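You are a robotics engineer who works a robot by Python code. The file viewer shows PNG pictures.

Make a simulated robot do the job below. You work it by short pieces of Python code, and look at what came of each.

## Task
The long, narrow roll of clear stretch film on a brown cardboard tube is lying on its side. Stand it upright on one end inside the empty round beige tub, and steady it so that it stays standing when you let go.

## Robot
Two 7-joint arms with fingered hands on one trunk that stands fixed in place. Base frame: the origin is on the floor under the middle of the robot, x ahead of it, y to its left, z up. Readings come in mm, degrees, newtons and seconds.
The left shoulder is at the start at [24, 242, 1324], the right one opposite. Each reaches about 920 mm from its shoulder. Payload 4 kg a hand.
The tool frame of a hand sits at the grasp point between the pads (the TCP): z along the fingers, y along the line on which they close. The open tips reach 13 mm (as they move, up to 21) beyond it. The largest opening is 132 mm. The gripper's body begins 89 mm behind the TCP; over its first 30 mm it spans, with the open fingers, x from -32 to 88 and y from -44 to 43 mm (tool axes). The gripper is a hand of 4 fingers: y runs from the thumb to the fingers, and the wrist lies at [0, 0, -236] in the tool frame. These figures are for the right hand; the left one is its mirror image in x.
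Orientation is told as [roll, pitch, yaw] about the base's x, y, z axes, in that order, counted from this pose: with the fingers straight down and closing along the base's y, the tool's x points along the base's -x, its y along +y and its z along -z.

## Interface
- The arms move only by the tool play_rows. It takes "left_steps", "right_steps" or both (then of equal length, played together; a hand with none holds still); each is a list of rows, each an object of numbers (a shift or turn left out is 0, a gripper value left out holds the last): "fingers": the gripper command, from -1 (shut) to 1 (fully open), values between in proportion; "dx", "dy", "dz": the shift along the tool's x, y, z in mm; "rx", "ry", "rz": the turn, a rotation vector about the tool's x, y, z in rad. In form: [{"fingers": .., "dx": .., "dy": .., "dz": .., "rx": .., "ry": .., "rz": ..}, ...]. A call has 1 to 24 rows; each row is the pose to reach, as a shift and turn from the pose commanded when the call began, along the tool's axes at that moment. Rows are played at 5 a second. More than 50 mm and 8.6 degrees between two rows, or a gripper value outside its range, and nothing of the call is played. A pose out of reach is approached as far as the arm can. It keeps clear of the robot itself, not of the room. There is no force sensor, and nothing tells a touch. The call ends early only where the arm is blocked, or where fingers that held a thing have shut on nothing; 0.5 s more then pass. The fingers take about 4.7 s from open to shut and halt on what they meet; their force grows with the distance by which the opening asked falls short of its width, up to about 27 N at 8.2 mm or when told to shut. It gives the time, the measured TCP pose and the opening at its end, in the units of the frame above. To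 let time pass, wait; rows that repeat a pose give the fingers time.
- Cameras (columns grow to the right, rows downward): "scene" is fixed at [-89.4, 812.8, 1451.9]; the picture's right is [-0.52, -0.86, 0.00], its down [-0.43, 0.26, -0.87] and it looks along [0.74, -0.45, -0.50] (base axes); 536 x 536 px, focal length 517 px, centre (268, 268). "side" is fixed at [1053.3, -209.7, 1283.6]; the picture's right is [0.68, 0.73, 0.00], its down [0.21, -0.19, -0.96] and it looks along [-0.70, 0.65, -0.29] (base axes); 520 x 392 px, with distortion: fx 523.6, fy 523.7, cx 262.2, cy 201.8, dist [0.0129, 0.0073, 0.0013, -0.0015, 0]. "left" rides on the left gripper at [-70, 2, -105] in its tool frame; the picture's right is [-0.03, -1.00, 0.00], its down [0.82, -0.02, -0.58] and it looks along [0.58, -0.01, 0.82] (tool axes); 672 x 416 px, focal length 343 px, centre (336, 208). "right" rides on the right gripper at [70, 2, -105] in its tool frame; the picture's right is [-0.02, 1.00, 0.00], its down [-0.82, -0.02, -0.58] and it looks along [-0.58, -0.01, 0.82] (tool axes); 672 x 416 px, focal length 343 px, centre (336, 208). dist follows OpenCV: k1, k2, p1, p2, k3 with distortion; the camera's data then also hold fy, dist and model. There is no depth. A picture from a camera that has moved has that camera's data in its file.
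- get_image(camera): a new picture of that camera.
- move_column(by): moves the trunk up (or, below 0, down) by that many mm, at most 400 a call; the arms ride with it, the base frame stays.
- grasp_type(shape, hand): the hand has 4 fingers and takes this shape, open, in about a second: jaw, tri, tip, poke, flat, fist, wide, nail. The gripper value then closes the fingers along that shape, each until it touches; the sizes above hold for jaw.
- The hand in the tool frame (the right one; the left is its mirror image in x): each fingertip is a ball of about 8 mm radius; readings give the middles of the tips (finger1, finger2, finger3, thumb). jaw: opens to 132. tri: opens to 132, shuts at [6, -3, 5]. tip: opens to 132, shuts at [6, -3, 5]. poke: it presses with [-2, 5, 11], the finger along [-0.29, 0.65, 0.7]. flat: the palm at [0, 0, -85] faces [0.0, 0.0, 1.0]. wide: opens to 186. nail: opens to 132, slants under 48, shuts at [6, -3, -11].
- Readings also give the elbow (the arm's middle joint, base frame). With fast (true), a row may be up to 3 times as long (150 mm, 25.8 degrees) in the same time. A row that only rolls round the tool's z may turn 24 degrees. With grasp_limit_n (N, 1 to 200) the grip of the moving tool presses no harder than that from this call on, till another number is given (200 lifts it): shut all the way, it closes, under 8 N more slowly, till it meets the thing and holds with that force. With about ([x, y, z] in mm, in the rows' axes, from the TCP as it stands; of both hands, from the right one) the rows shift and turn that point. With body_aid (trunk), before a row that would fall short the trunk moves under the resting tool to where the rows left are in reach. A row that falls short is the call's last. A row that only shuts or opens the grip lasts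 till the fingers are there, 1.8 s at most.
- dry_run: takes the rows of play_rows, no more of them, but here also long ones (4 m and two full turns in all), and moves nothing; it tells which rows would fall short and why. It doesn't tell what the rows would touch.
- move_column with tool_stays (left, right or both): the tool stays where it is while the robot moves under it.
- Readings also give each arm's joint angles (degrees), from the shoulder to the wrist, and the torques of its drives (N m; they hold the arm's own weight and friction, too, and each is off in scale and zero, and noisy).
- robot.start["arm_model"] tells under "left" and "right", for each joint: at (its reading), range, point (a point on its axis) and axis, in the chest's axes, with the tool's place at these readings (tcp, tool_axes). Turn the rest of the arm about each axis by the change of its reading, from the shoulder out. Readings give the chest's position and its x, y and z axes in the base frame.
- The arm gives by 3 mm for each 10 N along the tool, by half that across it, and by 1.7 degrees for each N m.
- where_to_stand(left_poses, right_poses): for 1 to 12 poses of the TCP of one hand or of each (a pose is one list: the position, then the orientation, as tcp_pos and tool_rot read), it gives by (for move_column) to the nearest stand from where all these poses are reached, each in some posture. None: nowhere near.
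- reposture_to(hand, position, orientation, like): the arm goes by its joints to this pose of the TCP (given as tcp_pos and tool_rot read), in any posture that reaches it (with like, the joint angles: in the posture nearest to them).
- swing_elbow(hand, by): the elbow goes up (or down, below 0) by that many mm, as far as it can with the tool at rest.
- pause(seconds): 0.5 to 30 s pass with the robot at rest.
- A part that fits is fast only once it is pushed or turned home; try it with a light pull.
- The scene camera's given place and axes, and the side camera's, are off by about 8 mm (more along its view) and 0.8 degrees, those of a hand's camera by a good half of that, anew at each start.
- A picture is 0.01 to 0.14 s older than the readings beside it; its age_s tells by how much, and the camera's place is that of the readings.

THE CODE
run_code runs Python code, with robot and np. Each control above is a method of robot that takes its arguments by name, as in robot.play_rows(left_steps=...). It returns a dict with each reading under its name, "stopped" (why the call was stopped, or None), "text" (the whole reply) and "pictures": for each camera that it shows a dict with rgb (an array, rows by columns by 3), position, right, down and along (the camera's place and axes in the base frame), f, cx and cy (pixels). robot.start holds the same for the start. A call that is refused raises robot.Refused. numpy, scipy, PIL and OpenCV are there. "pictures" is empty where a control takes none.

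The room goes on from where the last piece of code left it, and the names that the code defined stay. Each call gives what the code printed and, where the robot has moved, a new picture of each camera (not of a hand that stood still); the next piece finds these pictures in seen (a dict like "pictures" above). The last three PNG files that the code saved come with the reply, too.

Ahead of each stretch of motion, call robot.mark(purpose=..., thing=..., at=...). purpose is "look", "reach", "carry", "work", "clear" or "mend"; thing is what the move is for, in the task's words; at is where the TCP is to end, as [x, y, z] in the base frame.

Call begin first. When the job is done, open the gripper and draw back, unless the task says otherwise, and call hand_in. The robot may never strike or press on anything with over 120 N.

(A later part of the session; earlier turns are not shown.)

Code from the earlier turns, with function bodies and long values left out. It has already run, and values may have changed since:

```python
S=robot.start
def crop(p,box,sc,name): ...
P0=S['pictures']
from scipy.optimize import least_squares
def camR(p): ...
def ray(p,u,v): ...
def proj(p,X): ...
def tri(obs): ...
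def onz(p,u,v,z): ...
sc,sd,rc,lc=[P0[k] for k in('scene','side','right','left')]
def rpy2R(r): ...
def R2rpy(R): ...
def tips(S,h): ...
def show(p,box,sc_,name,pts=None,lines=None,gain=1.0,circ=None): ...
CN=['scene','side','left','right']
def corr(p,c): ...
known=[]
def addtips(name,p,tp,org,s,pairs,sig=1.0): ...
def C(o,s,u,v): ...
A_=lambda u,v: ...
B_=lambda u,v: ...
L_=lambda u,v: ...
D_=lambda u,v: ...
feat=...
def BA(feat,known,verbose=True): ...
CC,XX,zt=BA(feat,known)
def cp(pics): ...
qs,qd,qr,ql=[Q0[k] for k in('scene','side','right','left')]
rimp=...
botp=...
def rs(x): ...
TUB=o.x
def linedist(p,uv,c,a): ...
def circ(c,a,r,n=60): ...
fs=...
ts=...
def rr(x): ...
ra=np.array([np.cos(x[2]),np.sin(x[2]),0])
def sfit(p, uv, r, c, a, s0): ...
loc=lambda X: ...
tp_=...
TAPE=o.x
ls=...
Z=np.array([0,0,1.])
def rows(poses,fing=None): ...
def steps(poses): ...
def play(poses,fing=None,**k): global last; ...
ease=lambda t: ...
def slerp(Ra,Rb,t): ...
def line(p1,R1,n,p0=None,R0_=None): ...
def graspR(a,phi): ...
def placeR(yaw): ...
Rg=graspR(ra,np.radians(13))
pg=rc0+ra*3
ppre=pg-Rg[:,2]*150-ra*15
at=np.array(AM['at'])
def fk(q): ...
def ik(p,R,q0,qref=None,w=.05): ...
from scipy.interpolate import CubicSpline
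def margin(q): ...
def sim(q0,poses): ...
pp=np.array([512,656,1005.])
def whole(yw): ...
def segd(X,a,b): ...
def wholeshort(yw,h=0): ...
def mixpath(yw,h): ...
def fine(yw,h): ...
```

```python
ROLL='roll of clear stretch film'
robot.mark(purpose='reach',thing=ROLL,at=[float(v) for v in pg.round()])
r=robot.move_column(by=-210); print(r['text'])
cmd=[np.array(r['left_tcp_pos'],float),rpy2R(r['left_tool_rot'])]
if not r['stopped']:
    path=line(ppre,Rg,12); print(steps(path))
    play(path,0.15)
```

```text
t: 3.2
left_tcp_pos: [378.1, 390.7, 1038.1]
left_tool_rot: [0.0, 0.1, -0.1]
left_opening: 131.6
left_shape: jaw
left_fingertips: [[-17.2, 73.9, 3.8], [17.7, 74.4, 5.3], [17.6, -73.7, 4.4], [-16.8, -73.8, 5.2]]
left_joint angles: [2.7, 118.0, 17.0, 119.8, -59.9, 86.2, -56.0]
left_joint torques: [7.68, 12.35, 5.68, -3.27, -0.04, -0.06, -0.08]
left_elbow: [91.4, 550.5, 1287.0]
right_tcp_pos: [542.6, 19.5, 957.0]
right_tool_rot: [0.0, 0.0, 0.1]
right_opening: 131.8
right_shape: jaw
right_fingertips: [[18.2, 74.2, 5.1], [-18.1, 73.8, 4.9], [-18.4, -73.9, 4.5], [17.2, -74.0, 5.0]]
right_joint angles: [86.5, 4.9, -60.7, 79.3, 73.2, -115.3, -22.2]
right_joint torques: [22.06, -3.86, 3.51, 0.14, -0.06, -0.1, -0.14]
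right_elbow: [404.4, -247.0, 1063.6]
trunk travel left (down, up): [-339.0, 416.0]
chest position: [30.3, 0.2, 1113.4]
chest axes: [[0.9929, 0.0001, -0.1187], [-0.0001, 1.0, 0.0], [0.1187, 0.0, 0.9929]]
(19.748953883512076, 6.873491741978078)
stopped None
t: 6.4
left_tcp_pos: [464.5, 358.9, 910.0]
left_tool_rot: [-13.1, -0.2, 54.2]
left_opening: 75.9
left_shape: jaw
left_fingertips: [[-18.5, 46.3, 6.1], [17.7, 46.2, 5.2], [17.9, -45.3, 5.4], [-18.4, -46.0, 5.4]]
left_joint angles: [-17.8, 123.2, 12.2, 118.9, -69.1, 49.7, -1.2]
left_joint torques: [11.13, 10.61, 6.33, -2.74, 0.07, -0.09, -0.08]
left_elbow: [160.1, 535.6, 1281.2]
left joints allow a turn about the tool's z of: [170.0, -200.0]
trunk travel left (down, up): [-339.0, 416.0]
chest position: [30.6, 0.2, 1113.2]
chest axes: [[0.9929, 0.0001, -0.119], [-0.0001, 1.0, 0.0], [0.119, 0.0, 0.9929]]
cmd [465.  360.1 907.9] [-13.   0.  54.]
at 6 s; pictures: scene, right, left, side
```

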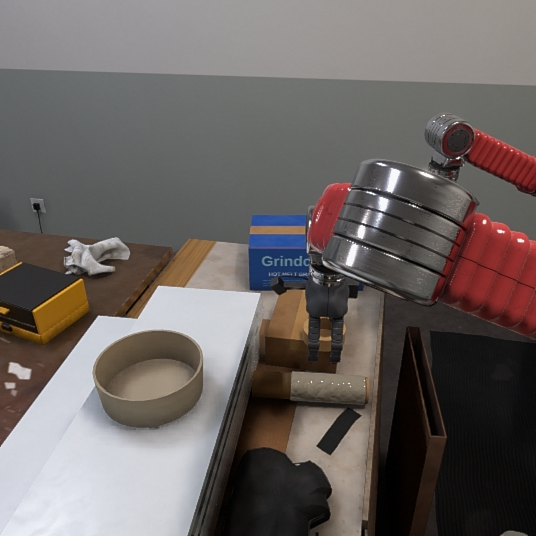

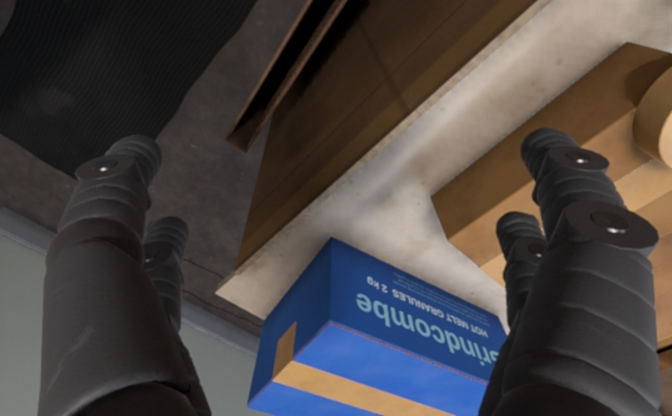

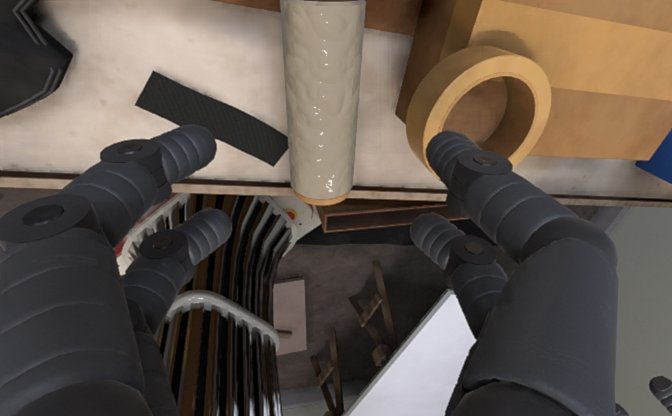

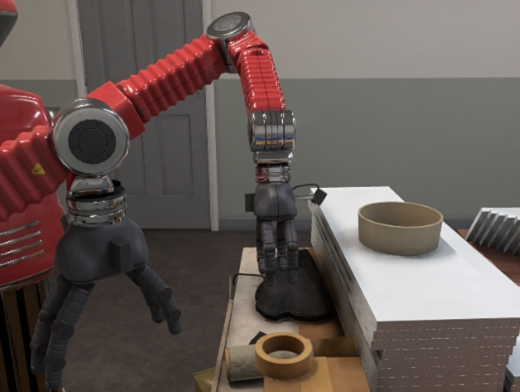

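```python
P1=dict(seen); S1=last; Q1=cp(P1)
tp1=np.vstack([tips(S1,'left'),tips(S1,'right')])
show(Q1['left'],(0,0,672,416),2,'a.png',pts=tp1[:4],lines=ls[:5],gain=1.4,circ=8)
show(Q1['left'],(250,0,570,230),4,'b.png')
show(Q1['side'],(220,150,350,300),7,'c.png',pts=tp1[:4],gain=1.6,circ=8)
```

```text
at 6 s; pictures: a.png, b.png, c.png
```

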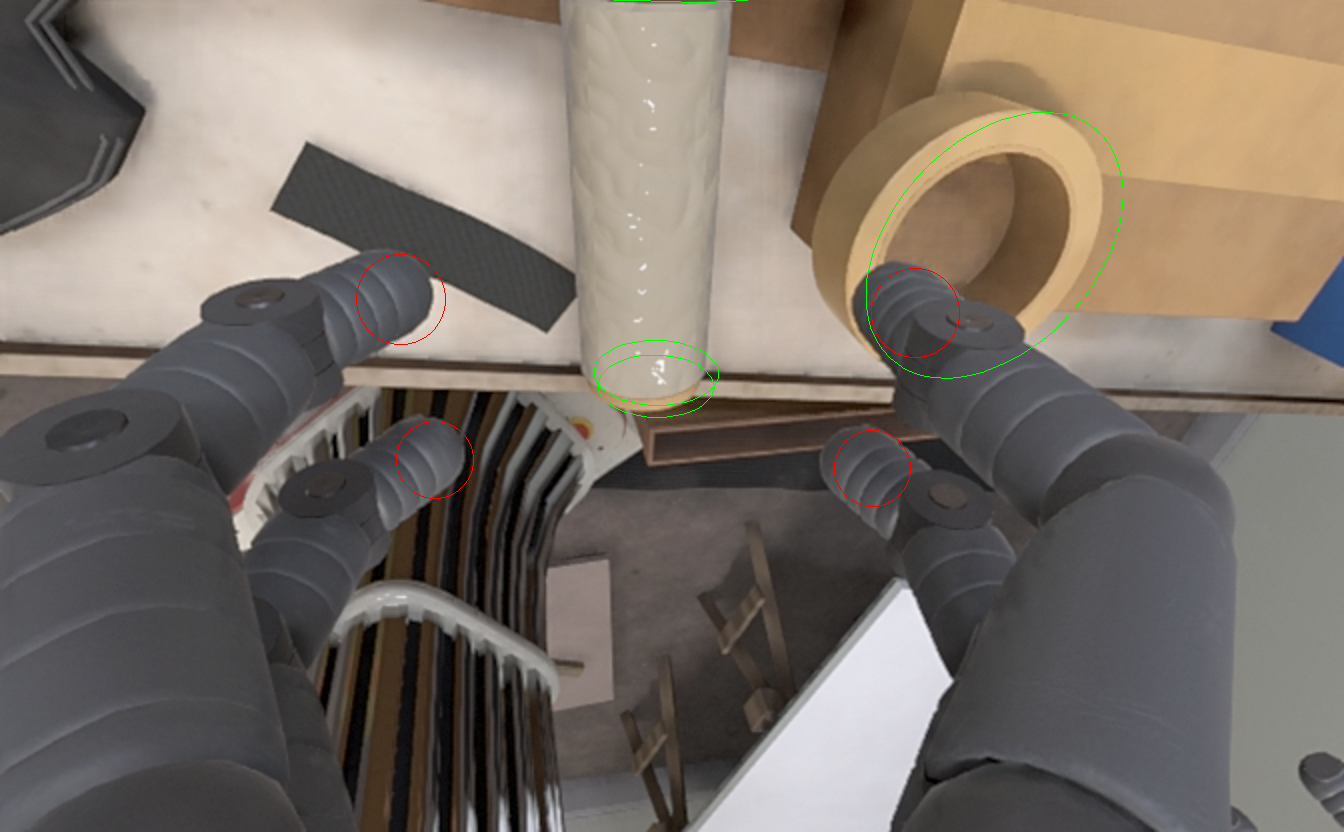

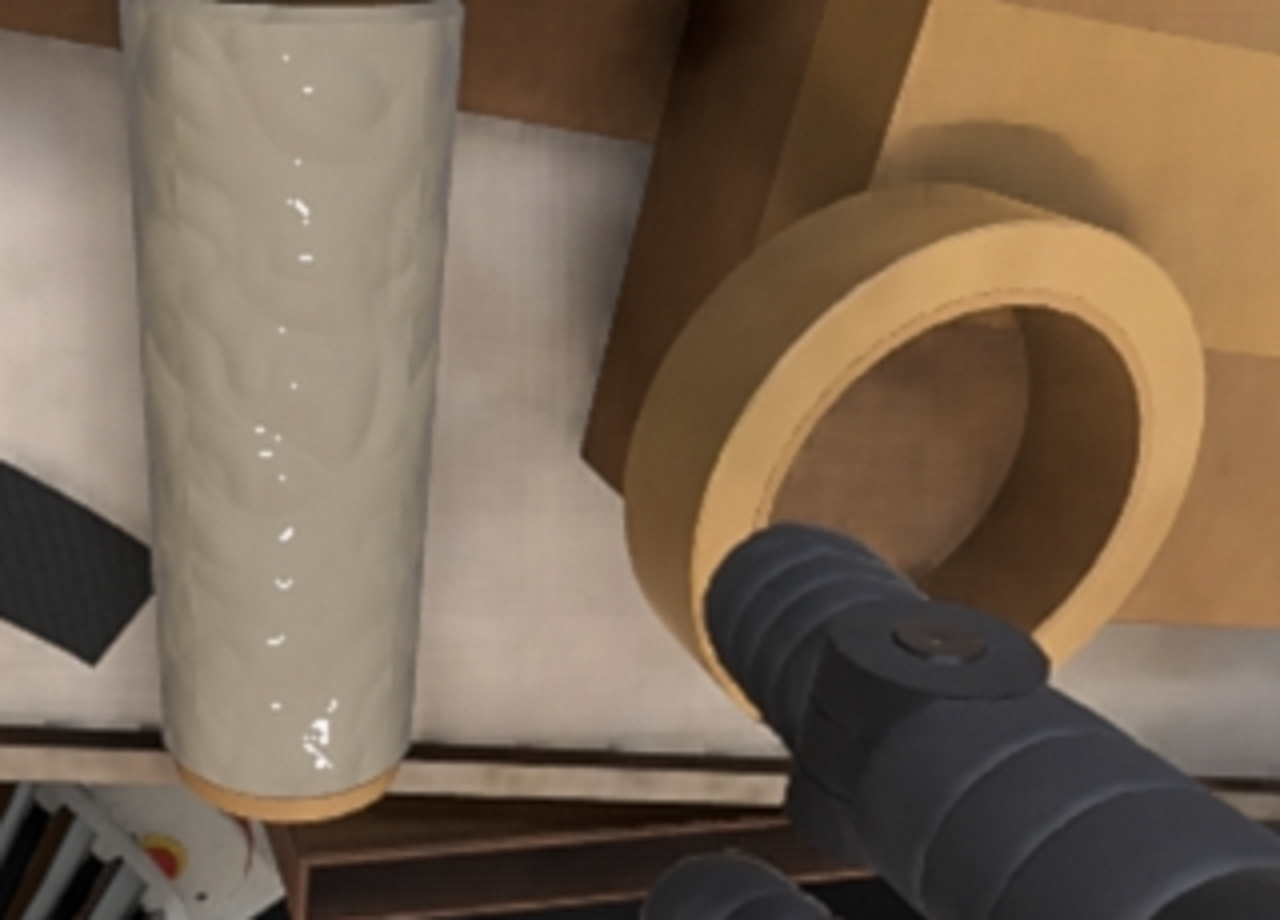

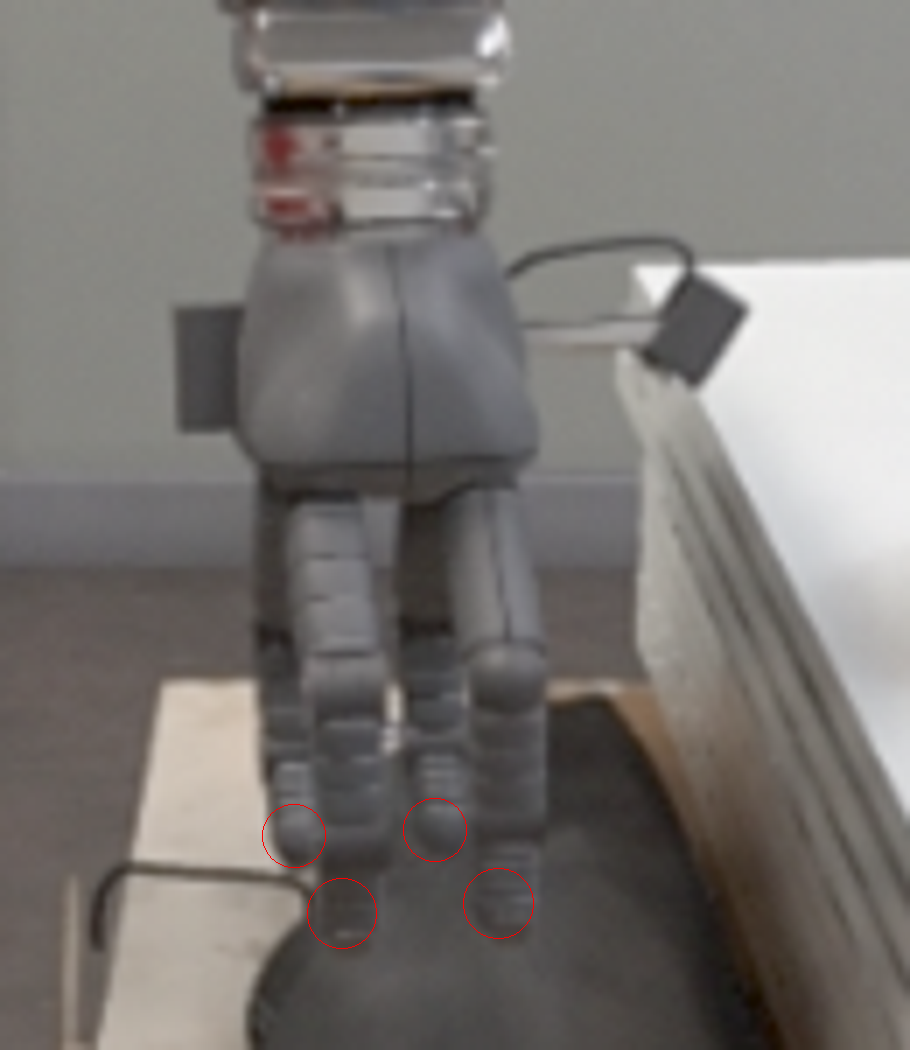

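```python
l1=P1['left']
def addtips2(name,raw,q,tp,org,s,pairs,sig):
    pr=(proj(q,tp)-org)*s
    for a,b in pairs:
        i=np.argmin(np.linalg.norm(pr-a,axis=1)); known.append((name,raw,tp[i],np.array(b)/s+org,sig))
addtips2('left',l1,Q1['left'],tp1[:4],np.array([0,0]),2,[((401,299),(388,293)),((435,459),(427,455)),((915,312),(897,306)),((873,468),(859,464))],2.0)
addtips2('side',P1['side'],Q1['side'],tp1[:4],np.array([220,150]),7,[((294,835),(298,833)),((436,830),(440,830)),((342,913),(346,910)),((499,903),(502,903))],1.0)
feat['T strip1'].append(('left',l1,(153.5,71))); feat['T strip2'].append(('left',l1,(135.3,104.7)))
feat['T boxb'].append(('left',l1,C((250,0),4,581,456)))
feat['T strip3']=[('left',l1,C((250,0),4,95,668)),('scene',sc,C((200,400),5,808,77))]
feat['T corner'].append(('right',P1['right'],(215,292))); feat['T blue5'].append(('right',P1['right'],(331.5,237.5)))
raw=lambda L:[(('scene',sc) if p is qs else ('side',sd) if p is qd else ('right',rc))+(uv,) for p,uv in L]
G=dict(rim=raw(rimp),bot=raw(botp),tape=raw(tp_)+[('left',l1,C((250,0),4,*a)) for a in [(692,570),(735,430),(850,292),(1030,221),(1150,262),(1205,385),(1165,545),(1060,665)]],
       film=raw(fs)+[('left',l1,C((250,0),4,*a)) for a in [(121,40),(141,370),(160,720),(459,100),(436,410),(412,725)]],tube=raw(ts))
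def BA2():
    names=list(feat); X0=np.array([tri([(p,*uv) for n,p,uv in feat[k]])[0] for k in names])
    g0=np.r_[TUB,TAPE,499,762,.94,27.5,25.7]
    def res(x,dbg=False):
        c=dict(zip(CN,x[:24].reshape(4,6))); zt=x[24]; g=x[25:40]; X=x[40:].reshape(-1,3); r=[]; cache={}
        def Qc(n,p):
            if id(p) not in cache: cache[id(p)]=corr(p,c[n])
            return cache[id(p)]
        for n in CN: r+=list(c[n]/((1 if n in('scene','side') else .55)*np.array([5,5,9,.009,.009,.009])))
        for n,p,Xk,uv,sg in known: r+=list((proj(Qc(n,p),Xk)[0]-uv)/sg)
        if dbg: print('tips',np.round(r[24:],1))
        for k,Xk in zip(names,X):
            e=[(proj(Qc(n,p),Xk)[0]-uv) for n,p,uv in feat[k]]; r+=list(np.ravel(e)/.6)
            if dbg: print(k,Xk.round(1),np.round(e,1).tolist())
            if k.startswith('T '): r.append((Xk[2]-zt)/1.5)
        cr=lambda L,xy,z,rad:[np.linalg.norm(onz(Qc(n,p),*uv,z)[:2]-xy)-rad for n,p,uv in L]
        a=np.array([np.cos(g[12]),np.sin(g[12]),0]); c0=np.array([g[10],350,g[11]])
        E=[cr(G['rim'],g[:2],g[2],g[3]),cr(G['bot'],g[:2],g[4],g[5]),cr(G['tape'],g[6:8],g[8],g[9]),[linedist(Qc(n,p),uv,c0,a)-g[13] for n,p,uv in G['film']],[linedist(Qc(n,p),uv,c0,a)-g[14] for n,p,uv in G['tube']]]
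        for e in E:
            r+=list(np.array(e)/1.2)
            if dbg: print(np.round(e,1))
        return np.array(r)
    o=least_squares(res,np.r_[np.ravel([CC[n] for n in CN]),734,g0,X0.ravel()],loss='soft_l1',x_scale='jac',max_nfev=25)
    res(o.x,True); c=dict(zip(CN,o.x[:24].reshape(4,6)))
    for n in CN: print(n,c[n][:3].round(1),np.degrees(c[n][3:]).round(2))
    print('table',o.x[24],'tub',o.x[25:31].round(1),'tape',o.x[31:35].round(1),'roll',o.x[35:40].round(3))
    return c,dict(zip(names,o.x[40:].reshape(-1,3))),o.x[24],o.x[25:40]
CC,XX,zt,g=BA2()
Q1=cp(P1); Rl=rpy2R(S1['left_tool_rot']); pl_=np.array(S1['left_tcp_pos'])
def toolpt(q,uv,xx,p,R):
    o_,d=ray(q,*uv); o_=R.T@(o_-p); d=R.T@d; return (o_+d*(xx-o_[0])/d[0]).round(1)
for nm,uv,xx in [('f dist',(260,297),-28),('f2 dist',(325,485),8),('f mid',(86,430),-29),('t dist',(970,320),-28),('t2 dist',(948,496),8),('t dist outer',(1026,332),-27),('t mid outer',(1235,520),-18),('f dist outer',(201,312),-27)]:
    print(nm,toolpt(Q1['left'],np.array(uv)/2,xx,pl_,Rl))
```

```text
tips [ 1.  -0.7 -0.4  0.2  0.6  0.7 -1.  -0.1  0.1  0.1  0.5 -0.1 -0.3 -0.
  0.4  0.9 -0.7  0.1  0.1  0.1 -0.3 -0.1  0.3 -0.2 -0.3  0.2  0.4 -0.1
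 -0.4 -0.8 -0.1  0.  -0.9 -0.3  0.6  0.5 -0.1 -0.2  0.3  0.1  0.1 -0.4
  0.3  0.2  0.4 -0.4]
stack [663.5 367.9 892. ] [[0.3, -0.1], [0.3, -0.0], [-0.0, -0.1]]
tape [556.1 282.8 837.7] [[0.2, 0.4], [-0.3, 0.1], [0.2, 0.4]]
T strip1 [395.8 416.6 730.9] [[-0.3, -0.0], [-0.1, 0.3], [0.1, 0.0]]
T strip2 [366.8 408.5 731.6] [[0.1, 0.2], [-0.2, -0.1], [-0.1, 0.1], [0.0, 0.0]]
boxc [629.5 378.7 807.7] [[-0.1, -0.1], [-0.0, -0.0]]
T boxb [527.1 270.3 733.1] [[-0.2, -0.3], [-0.5, -0.5], [-0.1, -0.3]]
box2 [788.6 230.  808.6] [[0.1, 0.1], [0.0, 0.1]]
box3 [686.3 121.7 811.7] [[-0.1, -0.1], [-0.0, -0.1]]
blue1 [1078.6  147.7  857. ] [[-0.1, -0.3], [-0.0, -0.2]]
blue2 [ 912.2 -101.8  858. ] [[0.2, 0.2], [0.1, 0.2]]
blue3 [746.7   7.  858.1] [[-0.2, -0.1], [-0.1, -0.1]]
blue4 [911.3 255.5 854.5] [[0.1, 0.1], [0.0, 0.1]]
T blue5 [747.2   7.3 731. ] [[-0.5, -0.3], [0.8, 0.0], [-0.6, -0.3]]
T blue6 [906.9 255.4 730. ] [[0.6, 0.1], [0.3, 0.3]]
T corner [ 849.  -163.1  729.6] [[0.4, 0.0], [1.0, -0.4], [-0.3, 0.7]]
T corner2 [  8.4 677.1 730.7] [[0.1, -0.0], [0.1, -0.1]]
rim [236.9 442.9 739.9] [[-0.0, 0.2], [0.2, 0.2], [0.0, -0.1]]
T card [114.9 767.8 730.6] [[0.1, -0.0], [0.1, -0.2]]
T strip3 [409.8 299.6 730.6] [[-0.1, -0.1], [0.2, -0.2]]
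[-0.2 -0.5 -0.7 -0.1  0.8  0.9 -0.9 -0.5 -0.5 -0.7 -1.6  0.1  1.1  0.5
 -0.2 -2.4  2.2  3.5 -0.7 -0.5  1.3  2.5  0.2 -0.4]
[-1.4 -0.9  0.8  1.3  0.5  0.9  0.5 -2.4  0.8 -0.8 -0.5]
[ 0.9  0.2 -0.1  0.  -1.7  0.9  1.   0.3  0.2 -0.5 -1.4 -0.7  0.   0.1
 -0.1 -0.2  0.1  0.   0.5  0.1 -0.5 -0.2  0.6 -0.4]
[-0.1 -0.1 -1.6 -0.9  0.2  2.1 -3.1 -1.2  1.5  0.9  0.5  0.2  0.2  0.4
  0.1 -0.3]
[ 0.8  0.5 -2.3 -1.2  1.3  2.  -0.6 -0.9 -0.5  0.7]
scene [ -1.   -2.7 -20.8] [-0.04 -0.49 -0.69]
side [-6.7  1.1  6.3] [ 0.38 -0.13 -0.85]
left [ 6.5  0.1 -3. ] [ 0.18 -0.12  0.1 ]
right [-2.8 -3.1 -4.9] [ 0.03 -0.08  0.23]
table 730.8134765251939 tub [509.8 658.2 950.8  82.  894.3  76.8] tape [556.8 282.5 838.8  42.9] roll [495.506 759.397   0.942  27.661  25.785]
f dist [-28.   55.3 -15.8]
f2 dist [  8.   55.4 -16. ]
f mid [-29.   56.6 -49.5]
t dist [-28.  -48.  -17.5]
t2 dist [  8.  -54.9 -15.4]
t dist outer [-27.  -55.9 -18.9]
t mid outer [-18.  -71.6 -47.9]
f dist outer [-27.   62.4 -19. ]
at 6 s; pictures: none, as the robot has not moved
```

```python
Q0=cp(P0); qs,qd,qr,ql=[Q0[k] for k in('scene','side','right','left')]
TUB,TAPE=g[:6],g[6:10]; rc0=np.array([g[10],350,g[11]]); ra=np.array([np.cos(g[12]),np.sin(g[12]),0]); nb=np.cross(ra,Z); RF,RT=g[13],g[14]
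print('tape',loc(TAPE[:3]))
print('near end',sfit(qs,C((220,260),5,748,640),RT,rc0,ra,0),sfit(qd,C((200,280),6,151,460),RT,rc0,ra,0),sfit(Q1['left'],C((250,0),4,285,823),RT,rc0,ra,0))
print('film near',sfit(qs,C((220,260),5,730,640),RF,rc0,ra,0),sfit(qd,C((200,280),6,179,460),RF,rc0,ra,0),sfit(Q1['left'],C((250,0),4,285,799),RF,rc0,ra,0))
print('film far',sfit(qs,C((220,260),5,355,620),RF,rc0,ra,0),sfit(qr,C((440,0),5,950,85),RF,rc0,ra,0),sfit(Q1['left'],C((250,0),4,290,4),RF,rc0,ra,0))
print('far end',sfit(qs,C((220,260),5,160,620),RT,rc0,ra,0),sfit(qr,C((440,0),5,1080,290),RT,rc0,ra,0),sfit(qd,C((200,280),6,935,390),RT,rc0,ra,0))
print('overhang',[loc(onz(qr,*C((440,0),5,*a),845)) for a in [(800,675),(1155,405)]])
print('table rim',loc(onz(Q1['left'],*C((250,0),4,420,760),740)))
Rs=rpy2R(S['left_tool_rot']); ps=np.array(S['left_tcp_pos'])
print('open',toolpt(ql,(77,152),-28,ps,Rs),toolpt(ql,(38,217),-29,ps,Rs))
print('tape edge by hand cam',[loc(onz(Q1['left'],*C((250,0),4,*a),TAPE[2])) for a in [(692,570),(705,500),(700,630)]],[loc(onz(Q1['left'],*C((250,0),4,*a),811)) for a in [(624,490),(632,420)]])
def finger(w):
    t=(w-76)/56; J=np.array([[28,-90,11],[57+3*t,-49.5+2*t,11],[55.3+17*t,-16-t,9],[w/2+8,5,8]])
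    return np.vstack([J[i]+np.outer(np.linspace(0,1,8),J[i+1]-J[i]) for i in range(3)])
def clear(p,R,w):
    F=finger(w); B=np.array([[x,sg*f[0],f[1],f[2]] for x in(-21,-15,15,21) for sg in(1,-1) for f in F]); X=p+B[:,:3]@R.T; r=B[:,3]
    dr=np.maximum(np.linalg.norm(X[:,:2]-TAPE[:2],axis=1)-TAPE[3],0); dz=np.maximum(np.maximum(X[:,2]-TAPE[2],809-X[:,2]),0)
    W=X-rc0
    return dict(tape=(np.hypot(dr,dz)-r).min().round(1),table=(X[:,2]-r-zt).min().round(1),roll=(np.linalg.norm(W-np.outer(W@ra,ra),axis=1)-r-RF).min().round(1))
for w,phi,d in [(76,13,0),(90,14,4),(100,12,4),(106,11,4),(112,10,4)]:
    R=graspR(ra,np.radians(phi)); e=w/2-RF-3; p=rc0+ra*10+R[:,1]*e-R[:,2]*d
    print(w,phi,round(e),clear(p,R,w),'approach tape',[clear(p-R[:,2]*k,R,w)['tape'] for k in range(10,110,15)])
```

```text
tape [-18.6  89.3 838.8]
near end -103.49422778797957 -104.40118158565807 -102.17995951998631
film near -96.51683478188342 -96.77905378494522 -94.88158909298119
film far 45.07218717893259 44.8977232815817 44.83024961635272
far end 119.76663738485492 123.06635032745511 119.14772815811038
overhang [array([106.4, 124.8, 845. ]), array([111.7,  36.6, 845. ])]
table rim [-119.2   37.5  740. ]
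open [-28.   62.9 -24.2] [-29.   52.1 -53.8]
tape edge by hand cam [array([-24.6,  46.7, 838.8]), array([-13.4,  46.6, 838.8]), array([-35. ,  50. , 838.8])] [array([-22.6,  46.8, 811. ]), array([-10.7,  46.3, 811. ])]
76 13 7 {'tape': -2.4, 'table': 3.7, 'roll': 3.3} approach tape [-1.3, 0.4, 3.7, 7.1, 13.4, 20.0, 29.5]
90 14 14 {'tape': 3.3, 'table': 3.3, 'roll': 3.0} approach tape [3.4, 4.9, 8.5, 12.5, 17.5, 23.7, 34.1]
100 12 19 {'tape': 5.2, 'table': 3.5, 'roll': 3.0} approach tape [4.6, 5.0, 8.1, 11.3, 15.1, 20.5, 31.0]
106 11 22 {'tape': 6.6, 'table': 3.7, 'roll': 3.0} approach tape [5.5, 5.3, 8.1, 11.0, 14.0, 18.9, 29.4]
112 10 25 {'tape': 8.0, 'table': 4.1, 'roll': 3.0} approach tape [6.4, 5.5, 7.7, 10.1, 12.7, 17.4, 27.8]
at 6 s; pictures: none, as the robot has not moved
```

```python
for q,p,R in [(P0['left'],ps,Rs),(P1['left'],pl_,Rl),(ql,ps,Rs),(Q1['left'],pl_,Rl)]:
    print((R.T@(q['position']-p)).round(1),(R.T@q['along']).round(3),(R.T@q['right']).round(3))
r=robot.get_image(camera='left'); print(r['text']); print({k:v for k,v in r['pictures']['left'].items() if k!='rgb'}); print(P1['left']['position'])
show(ql,(0,100,672,416),2,'a.png',gain=1.5)
```

```text
[ -69.     1.8 -104.6] [ 0.579 -0.015  0.815] [-0.026 -1.    -0.   ]
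[ -71.6    3.1 -104.5] [ 0.578 -0.014  0.816] [-0.025 -1.     0.001]
[ -70.8   -4.6 -107.1] [ 0.581 -0.017  0.814] [-0.029 -1.    -0.001]
[ -73.4   -3.3 -106.9] [ 0.58  -0.016  0.814] [-0.027 -1.     0.   ]
taken
{'position': array([ 484.5,  432.3, 1011.3]), 'right': array([ 0.8039, -0.5502,  0.2257]), 'down': array([-0.5682, -0.5983,  0.5649]), 'along': array([-0.1758, -0.5824, -0.7937]), 'f': 342.9, 'cx': 336.0, 'cy': 208.0, 'age_s': 0.044}
[ 484.5  432.3 1011.3]
at 6 s; pictures: a.png
```

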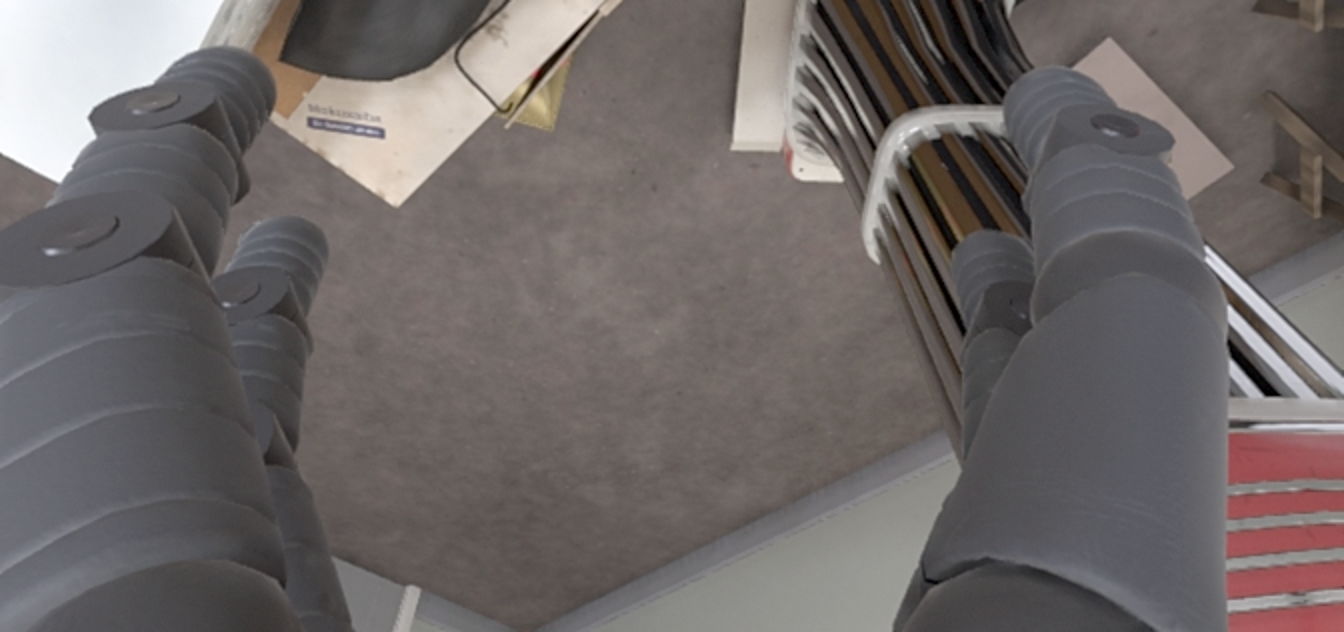

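```python
Rg=graspR(ra,np.radians(12)); w=100
pg=rc0+ra*9+Rg[:,1]*18.5-Rg[:,2]*3
d0=Rg.T@(cmd[0]-pg); print(d0)
path=[];n=12
for t in np.arange(1,n+1)/n:
    k=-d0[2]*(1-ease(t))
    off=np.interp(k,[0,12,35,80,-d0[2]],[0,.5,6,4,d0[1]])
    path.append((pg+Rg@np.array([d0[0]*k/-d0[2],off,-k]),slerp(cmd[1],Rg,ease(t))))
print([tuple(clear(p,R,w).values()) for p,R in path],steps(path))
robot.mark(purpose='reach',thing=ROLL,at=[float(v) for v in pg.round()])
play(path,w/66-1);
```

```text
[  18.74369829  -19.42095237 -148.65672796]
[(68.8, 148.1, 118.4), (60.9, 139.7, 111.7), (49.3, 127.0, 98.7), (35.8, 111.0, 82.5), (24.0, 92.9, 64.0), (19.0, 74.1, 45.3), (15.2, 56.0, 28.6), (12.2, 39.0, 14.2), (6.4, 24.6, 6.5), (4.0, 13.3, 4.4), (4.3, 5.5, 3.7), (4.3, 2.7, 3.9)] (19.116877760596196, 0.12385141457099791)
stopped None
t: 9.1
left_tcp_pos: [485.2, 367.5, 759.6]
left_tool_rot: [-12.1, 0.0, 54.1]
left_opening: 99.2
left_shape: jaw
left_fingertips: [[-18.6, 58.0, 5.0], [18.4, 58.6, 5.4], [17.3, -57.6, 5.1], [-18.0, -57.5, 6.4]]
left_joint angles: [-45.5, 128.3, 15.2, 110.2, -79.4, 31.0, 3.0]
left_joint torques: [14.12, 7.22, 5.23, -1.62, -0.14, -0.23, -0.07]
left_elbow: [246.0, 514.5, 1225.9]
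left joints allow a turn about the tool's z of: [170.0, -190.0]
trunk travel left (down, up): [-339.0, 416.0]
chest position: [30.8, 0.3, 1113.2]
chest axes: [[0.9929, 0.0, -0.1192], [0.0, 1.0, -0.0001], [0.1192, 0.0001, 0.9929]]
cmd [485.7 368.3 758.5] [-12.   0.  54.]
at 9 s; pictures: scene, left, side
```

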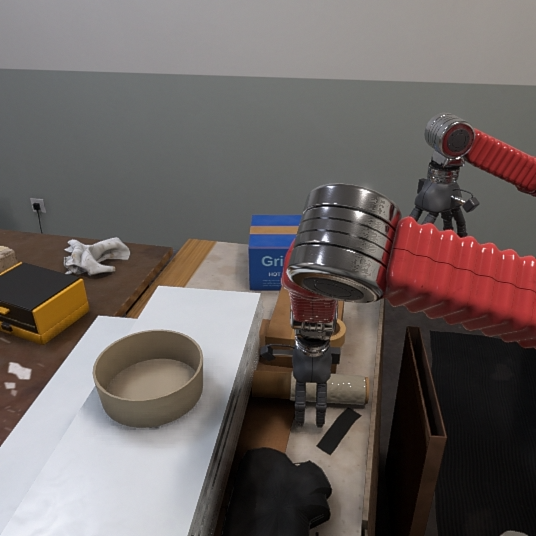

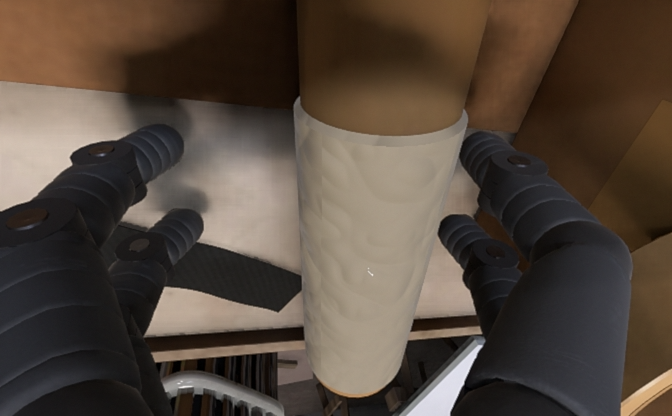

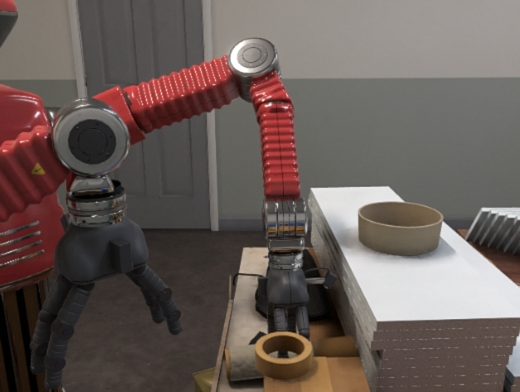

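```python
P2=dict(seen); S2=last
robot.mark(purpose='reach',thing=ROLL,at=[float(v) for v in pg.round()])
play([(pg,Rg)]*2,-1,grasp_limit_n=20);
```

```text
stopped None
t: 12.1
left_tcp_pos: [485.2, 367.5, 759.4]
left_tool_rot: [-12.1, 0.0, 54.1]
left_opening: 51.5
left_shape: jaw
left_fingertips: [[-17.7, 28.6, 5.4], [18.4, 27.7, 4.6], [17.9, -36.1, 5.2], [-18.5, -35.8, 4.9]]
left_joint angles: [-45.5, 128.3, 15.2, 110.3, -79.5, 30.9, 3.2]
left_joint torques: [14.59, 7.45, 5.82, -1.49, -0.03, -0.24, -0.07]
left_elbow: [246.0, 514.5, 1225.9]
left joints allow a turn about the tool's z of: [170.0, -190.0]
trunk travel left (down, up): [-339.0, 416.0]
chest position: [31.9, -1.1, 1113.0]
chest axes: [[0.9929, 0.0, -0.1192], [0.0, 1.0, -0.0001], [0.1192, 0.0001, 0.9929]]
cmd [485.7 368.3 758.5] [-12.   0.  54.]
at 12 s; pictures: scene, left, side
```

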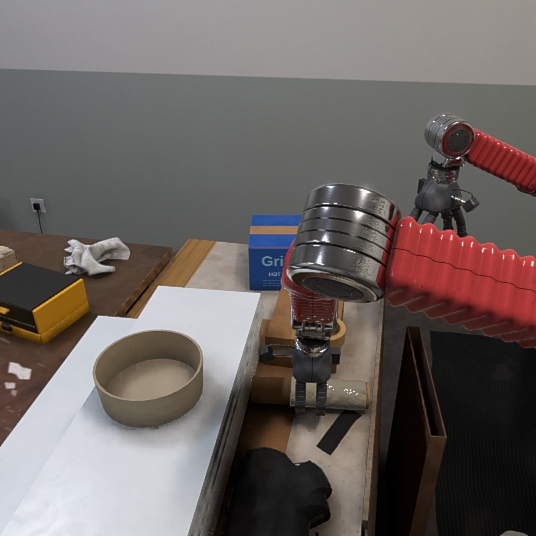

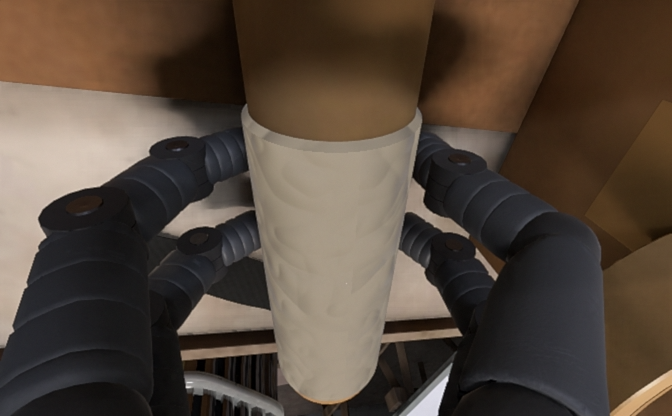

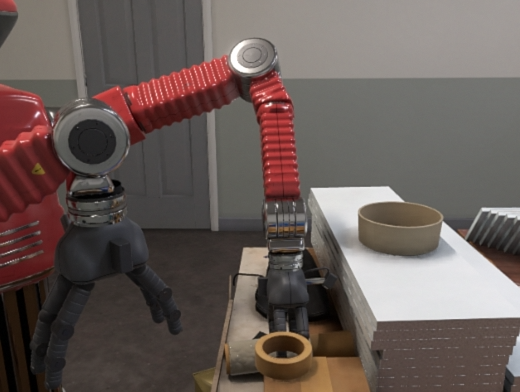

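```python
P3=dict(seen); S3=last
# hand camera in tool frame (nominal place, mean axes, fitted correction)
def camtool(P,S_):
    R=rpy2R(S_['left_tool_rot']); q=P['left']; return R.T@(q['position']-np.array(S_['left_tcp_pos'])),camR(q)@R
cs=[camtool(*a) for a in [(P0,S),(P1,S1),(P2,S2),(P3,S3)]]; print([c[0].round(1) for c in cs])
Rm=np.mean([c[1] for c in cs],0)
def HC(P):
    q=dict(P['left']); q['position']=np.array([-71.6,3.1,-104.5]); q['right'],q['down'],q['along']=Rm; return corr(q,CC['left'])
h=HC(P3)
c0=np.array([0,-4,-2.]); ax=np.array([1,0,0.])
show(h,(170,0,500,416),3,'a.png',pts=np.array(S3['left_fingertips']),circ=8,lines=[circ(c0+ax*-36,ax,RF),circ(c0+ax*105,ax,RF),circ(c0+ax*112,ax,RT)],gain=1.3)
show(cp(P3)['scene'],(230,310,390,440),7,'b.png',gain=1.5)
```

```text
[array([ -69. ,    1.8, -104.6]), array([ -71.6,    3.1, -104.5]), array([ -71.6,    2.4, -105.4]), array([ -71.5,    2.4, -105.5])]
at 12 s; pictures: a.png, b.png
```

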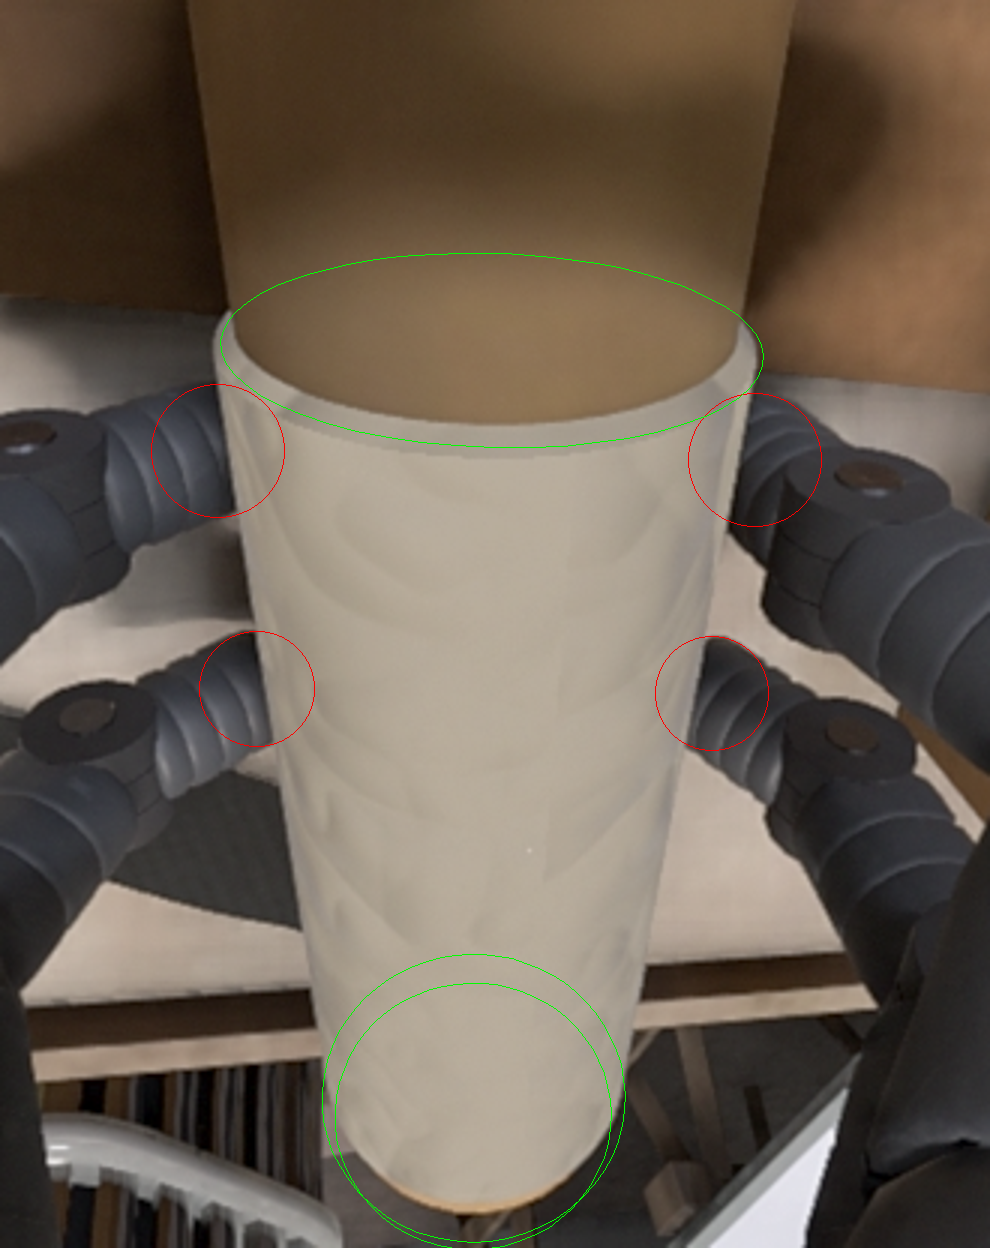

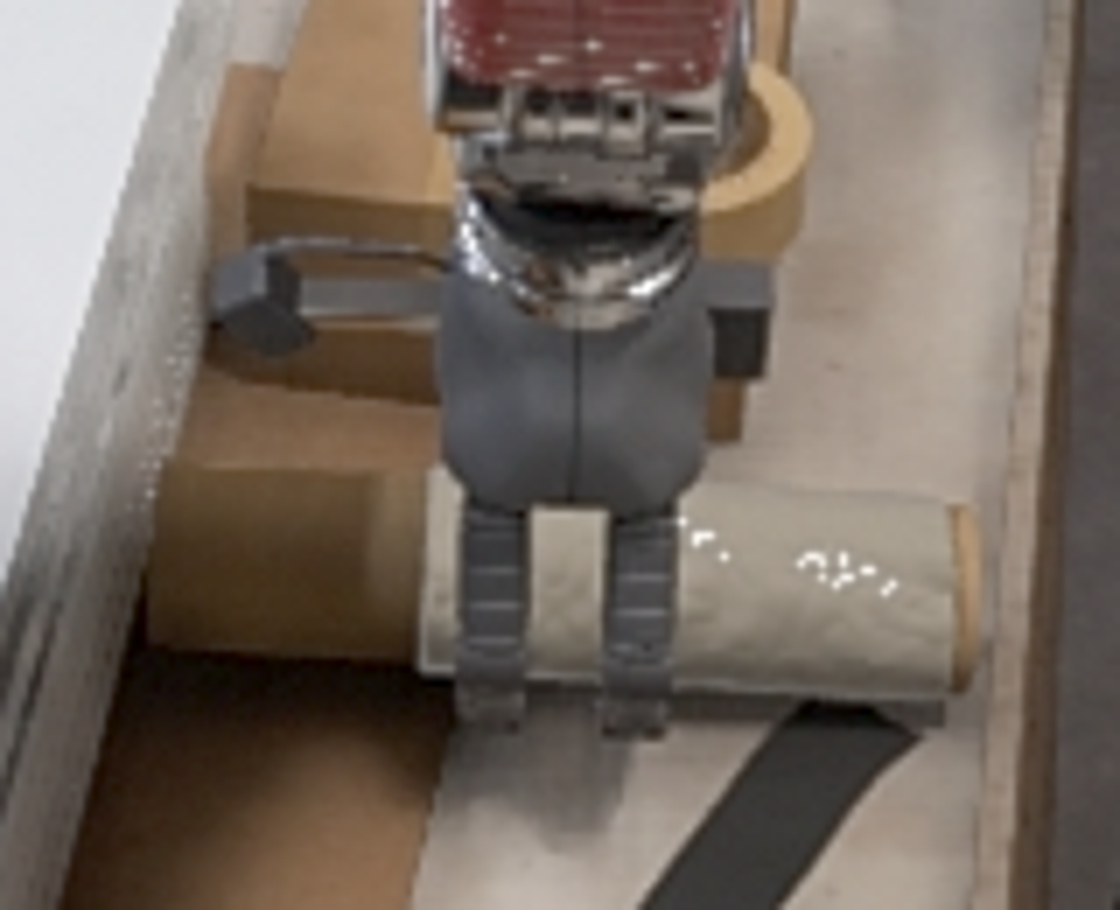

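```python
from scipy.interpolate import PchipInterpolator
cR=np.array([0,-4,-8.])
Rp=placeR(np.radians(12)); pa=np.array([TUB[0],TUB[1],1090])-Rp@cR
W=np.array([pg,pg+Z*14-ra*5-nb*4,pg+Z*45-ra*27-nb*15,pg+Z*130-ra*42-nb*42,pg+Z*260-ra*15-nb*90,pa+np.array([-50,-130,22]),pa+np.array([-12,-35,16]),pa])
sl=np.r_[0,np.cumsum(np.linalg.norm(np.diff(W,axis=0),axis=1))]; spl=CubicSpline(sl,W)
v=np.interp(np.arange(24),[0,3,8,17,23],[5,17,34,32,5]); sv=np.cumsum(v)/v.sum()*sl[-1]
u=np.interp(np.arange(24),[0,5,9,18,23],[0,0,1,1,.1]); uv_=np.cumsum(u)/u.sum()
path=[(spl(s),slerp(Rg,Rp,t)) for s,t in zip(sv,uv_)]
print(sl[-1],steps(path))
body=np.vstack([circ(cR+np.array([x,0,0]),[1,0,0],28,16) for x in np.linspace(-112,113,12)]+[circ([0,0,z],[0,0,1],r,16) for z,r in[(-100,55),(-130,55),(-180,40),(-236,60)]]+[np.array([[-90,y,-112] for y in(-20,20)]+[[x,y,-50] for x in(-32,32) for y in(-64,64)])])
def clr(p,R):
    X=p+body@R.T; s=(X-rc0)@ra; b=(X-rc0)@nb
    edge=114-0.07*b
    dstack=np.minimum(np.hypot(np.maximum(edge-s,0),np.maximum(np.maximum(X[:,2]-893,844-X[:,2]),0)),np.hypot(np.maximum(edge+11-s,0),np.maximum(X[:,2]-893,0)))
    cyl=lambda c,r,top:np.hypot(np.maximum(np.linalg.norm(X[:,:2]-c,axis=1)-r,0),np.maximum(X[:,2]-top,0)).min().round()
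    return dstack.min().round(),cyl(TUB[:2],82,951),cyl(TAPE[:2],43,839),(X[:,2].min()-zt).round()
for p,R in path: print(p.round(),clr(p,R))
print(robot.dry_run(left_steps=rows(path))['text'])
print(robot.dry_run(left_steps=rows(path[4:]+[(pa-Z*90,Rp),(pa-Z*80-Rp[:,2]*70,Rp),(pa-Z*40-Rp[:,2]*160,Rp)]))['text'])
```

```text
597.343817972592 (36.9690952970567, 6.799207352214394)
[484. 368. 763.] (4.0, 104.0, 14.0, 13.0)
[480. 367. 772.] (8.0, 105.0, 17.0, 22.0)
[473. 363. 783.] (15.0, 108.0, 23.0, 33.0)
[463. 358. 796.] (20.0, 113.0, 36.0, 46.0)
[452. 353. 814.] (27.0, 118.0, 51.0, 63.0)
[442. 352. 836.] (33.0, 120.0, 61.0, 86.0)
[434. 354. 863.] (37.0, 119.0, 74.0, 110.0)
[425. 361. 895.] (37.0, 115.0, 98.0, 136.0)
[416. 370. 930.] (52.0, 110.0, 129.0, 161.0)
[408. 381. 963.] (89.0, 109.0, 159.0, 182.0)
[404. 395. 994.] (127.0, 120.0, 185.0, 202.0)
[ 405.  412. 1023.] (155.0, 140.0, 201.0, 221.0)
[ 412.  433. 1049.] (169.0, 159.0, 210.0, 238.0)
[ 424.  457. 1072.] (167.0, 163.0, 218.0, 252.0)
[ 439.  483. 1091.] (149.0, 153.0, 227.0, 263.0)
[ 455.  511. 1105.] (127.0, 127.0, 240.0, 271.0)
[ 470.  541. 1113.] (114.0, 91.0, 255.0, 274.0)
[ 484.  572. 1116.] (111.0, 60.0, 273.0, 273.0)
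[ 494.  599. 1114.] (107.0, 49.0, 290.0, 269.0)
[ 502.  621. 1108.] (101.0, 43.0, 305.0, 263.0)
[ 508.  638. 1102.] (95.0, 37.0, 318.0, 257.0)
[ 512.  651. 1097.] (90.0, 32.0, 328.0, 252.0)
[ 515.  659. 1092.] (86.0, 28.0, 335.0, 248.0)
[ 517.  664. 1090.] (84.0, 26.0, 338.0, 246.0)
every row is in reach
left fingertips at the last pose, as now bent (base frame): [[515.0, 692.0, 1109.0], [514.0, 692.0, 1073.0], [528.0, 629.0, 1073.0], [528.0, 630.0, 1110.0]]
every row is in reach
left fingertips at the last pose, as now bent (base frame): [[358.0, 658.0, 1069.0], [357.0, 658.0, 1033.0], [372.0, 596.0, 1033.0], [372.0, 597.0, 1070.0]]
at 12 s; pictures: scene, side
```

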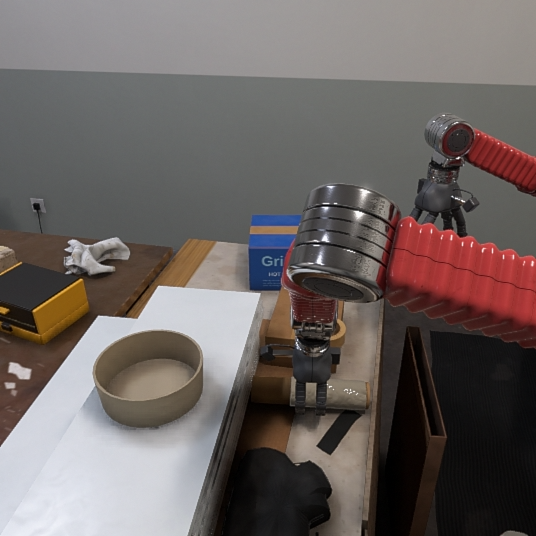

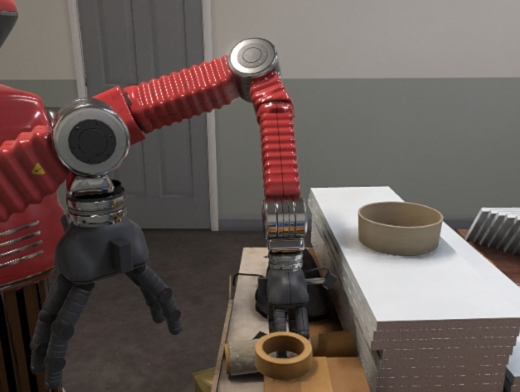

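```python
robot.mark(purpose='carry',thing=ROLL,at=[float(pa[0].round()),float(pa[1].round()),1008.0])
play(path);
```

```text
stopped None
t: 17.7
left_tcp_pos: [516.0, 664.0, 1090.5]
left_tool_rot: [115.4, -89.9, -103.0]
left_opening: 51.1
left_shape: jaw
left_fingertips: [[-17.7, 28.6, 5.4], [17.3, 29.0, 4.1], [17.9, -36.1, 5.2], [-18.5, -35.8, 4.9]]
left_joint angles: [118.1, 111.6, -107.4, 110.5, -164.4, 13.2, -22.6]
left_joint torques: [3.76, -6.19, 9.89, 1.34, -0.24, -0.37, -0.06]
left_elbow: [-44.2, 582.9, 1066.7]
left joints allow a turn about the tool's z of: [150.0, -260.0]
trunk travel left (down, up): [-339.0, 416.0]
chest position: [31.4, -1.1, 1113.2]
chest axes: [[0.9929, 0.0001, -0.1187], [-0.0001, 1.0, -0.0002], [0.1187, 0.0002, 0.9929]]
code24:3: UserWarning: Gimbal lock detected. Setting third angle to zero since it is not possible to uniquely determine all angles.
  play(path);
cmd [ 516.7  663.8 1090. ] [ 12. -90.   0.]
at 18 s; pictures: scene, left, side
```

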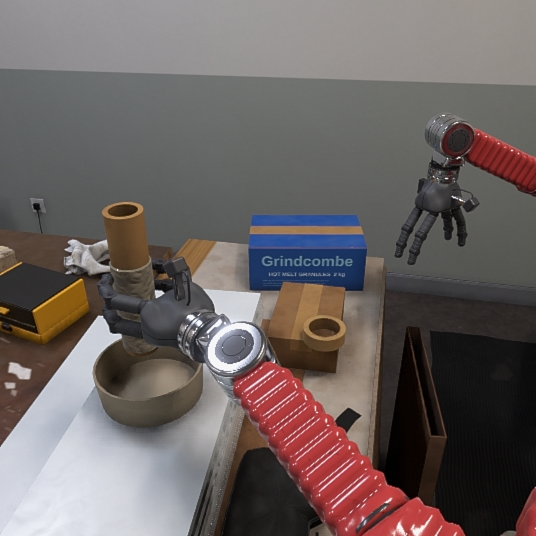

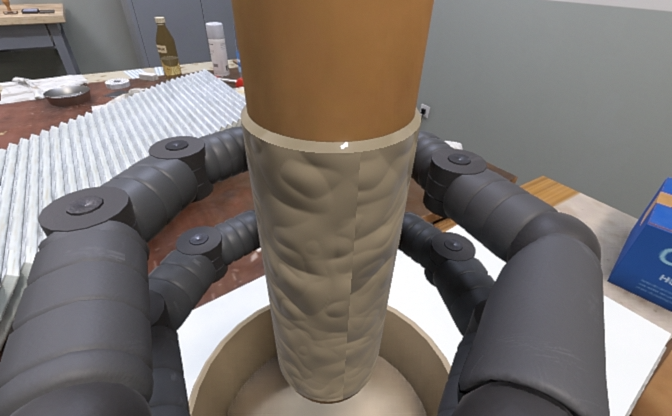

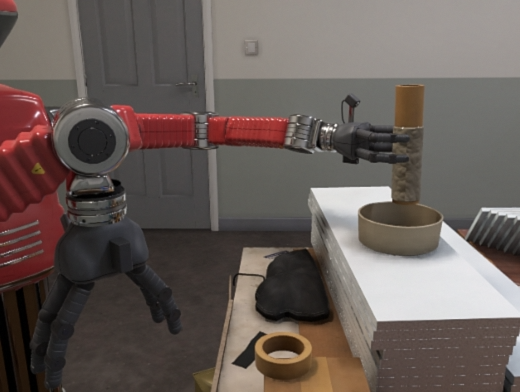

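```python
import warnings; warnings.filterwarnings('ignore')
P4=dict(seen); S4=last; Q4=cp(P4)
p4=np.array(S4['left_tcp_pos']); R4=rpy2R(S4['left_tool_rot']); print(R4.round(4))
def rolllines(c,a): return [circ(c+a*111,a,RT),circ(c+a*36,a,RF),circ(c-a*105,a,RF),circ(c-a*112,a,RT)]
tubl=[circ([*TUB[:2],TUB[2]],Z,TUB[3]),circ([*TUB[:2],TUB[4]],Z,TUB[5])]
L=rolllines(p4+R4@cR,-R4[:,0])+tubl
show(Q4['scene'],(80,190,220,435),5,'a.png',pts=tips(S4,'left'),circ=8,lines=L,gain=1.3)
show(Q4['side'],(330,75,460,265),6,'b.png',pts=tips(S4,'left'),circ=8,lines=L,gain=1.3)
show(Q4['left'],(170,0,500,416),3,'c.png',lines=L,gain=1.2)
```

```text
[[ 0.0004 -0.2147  0.9767]
 [ 0.0017  0.9767  0.2147]
 [-1.      0.0016  0.0007]]
at 18 s; pictures: a.png, b.png, c.png
```

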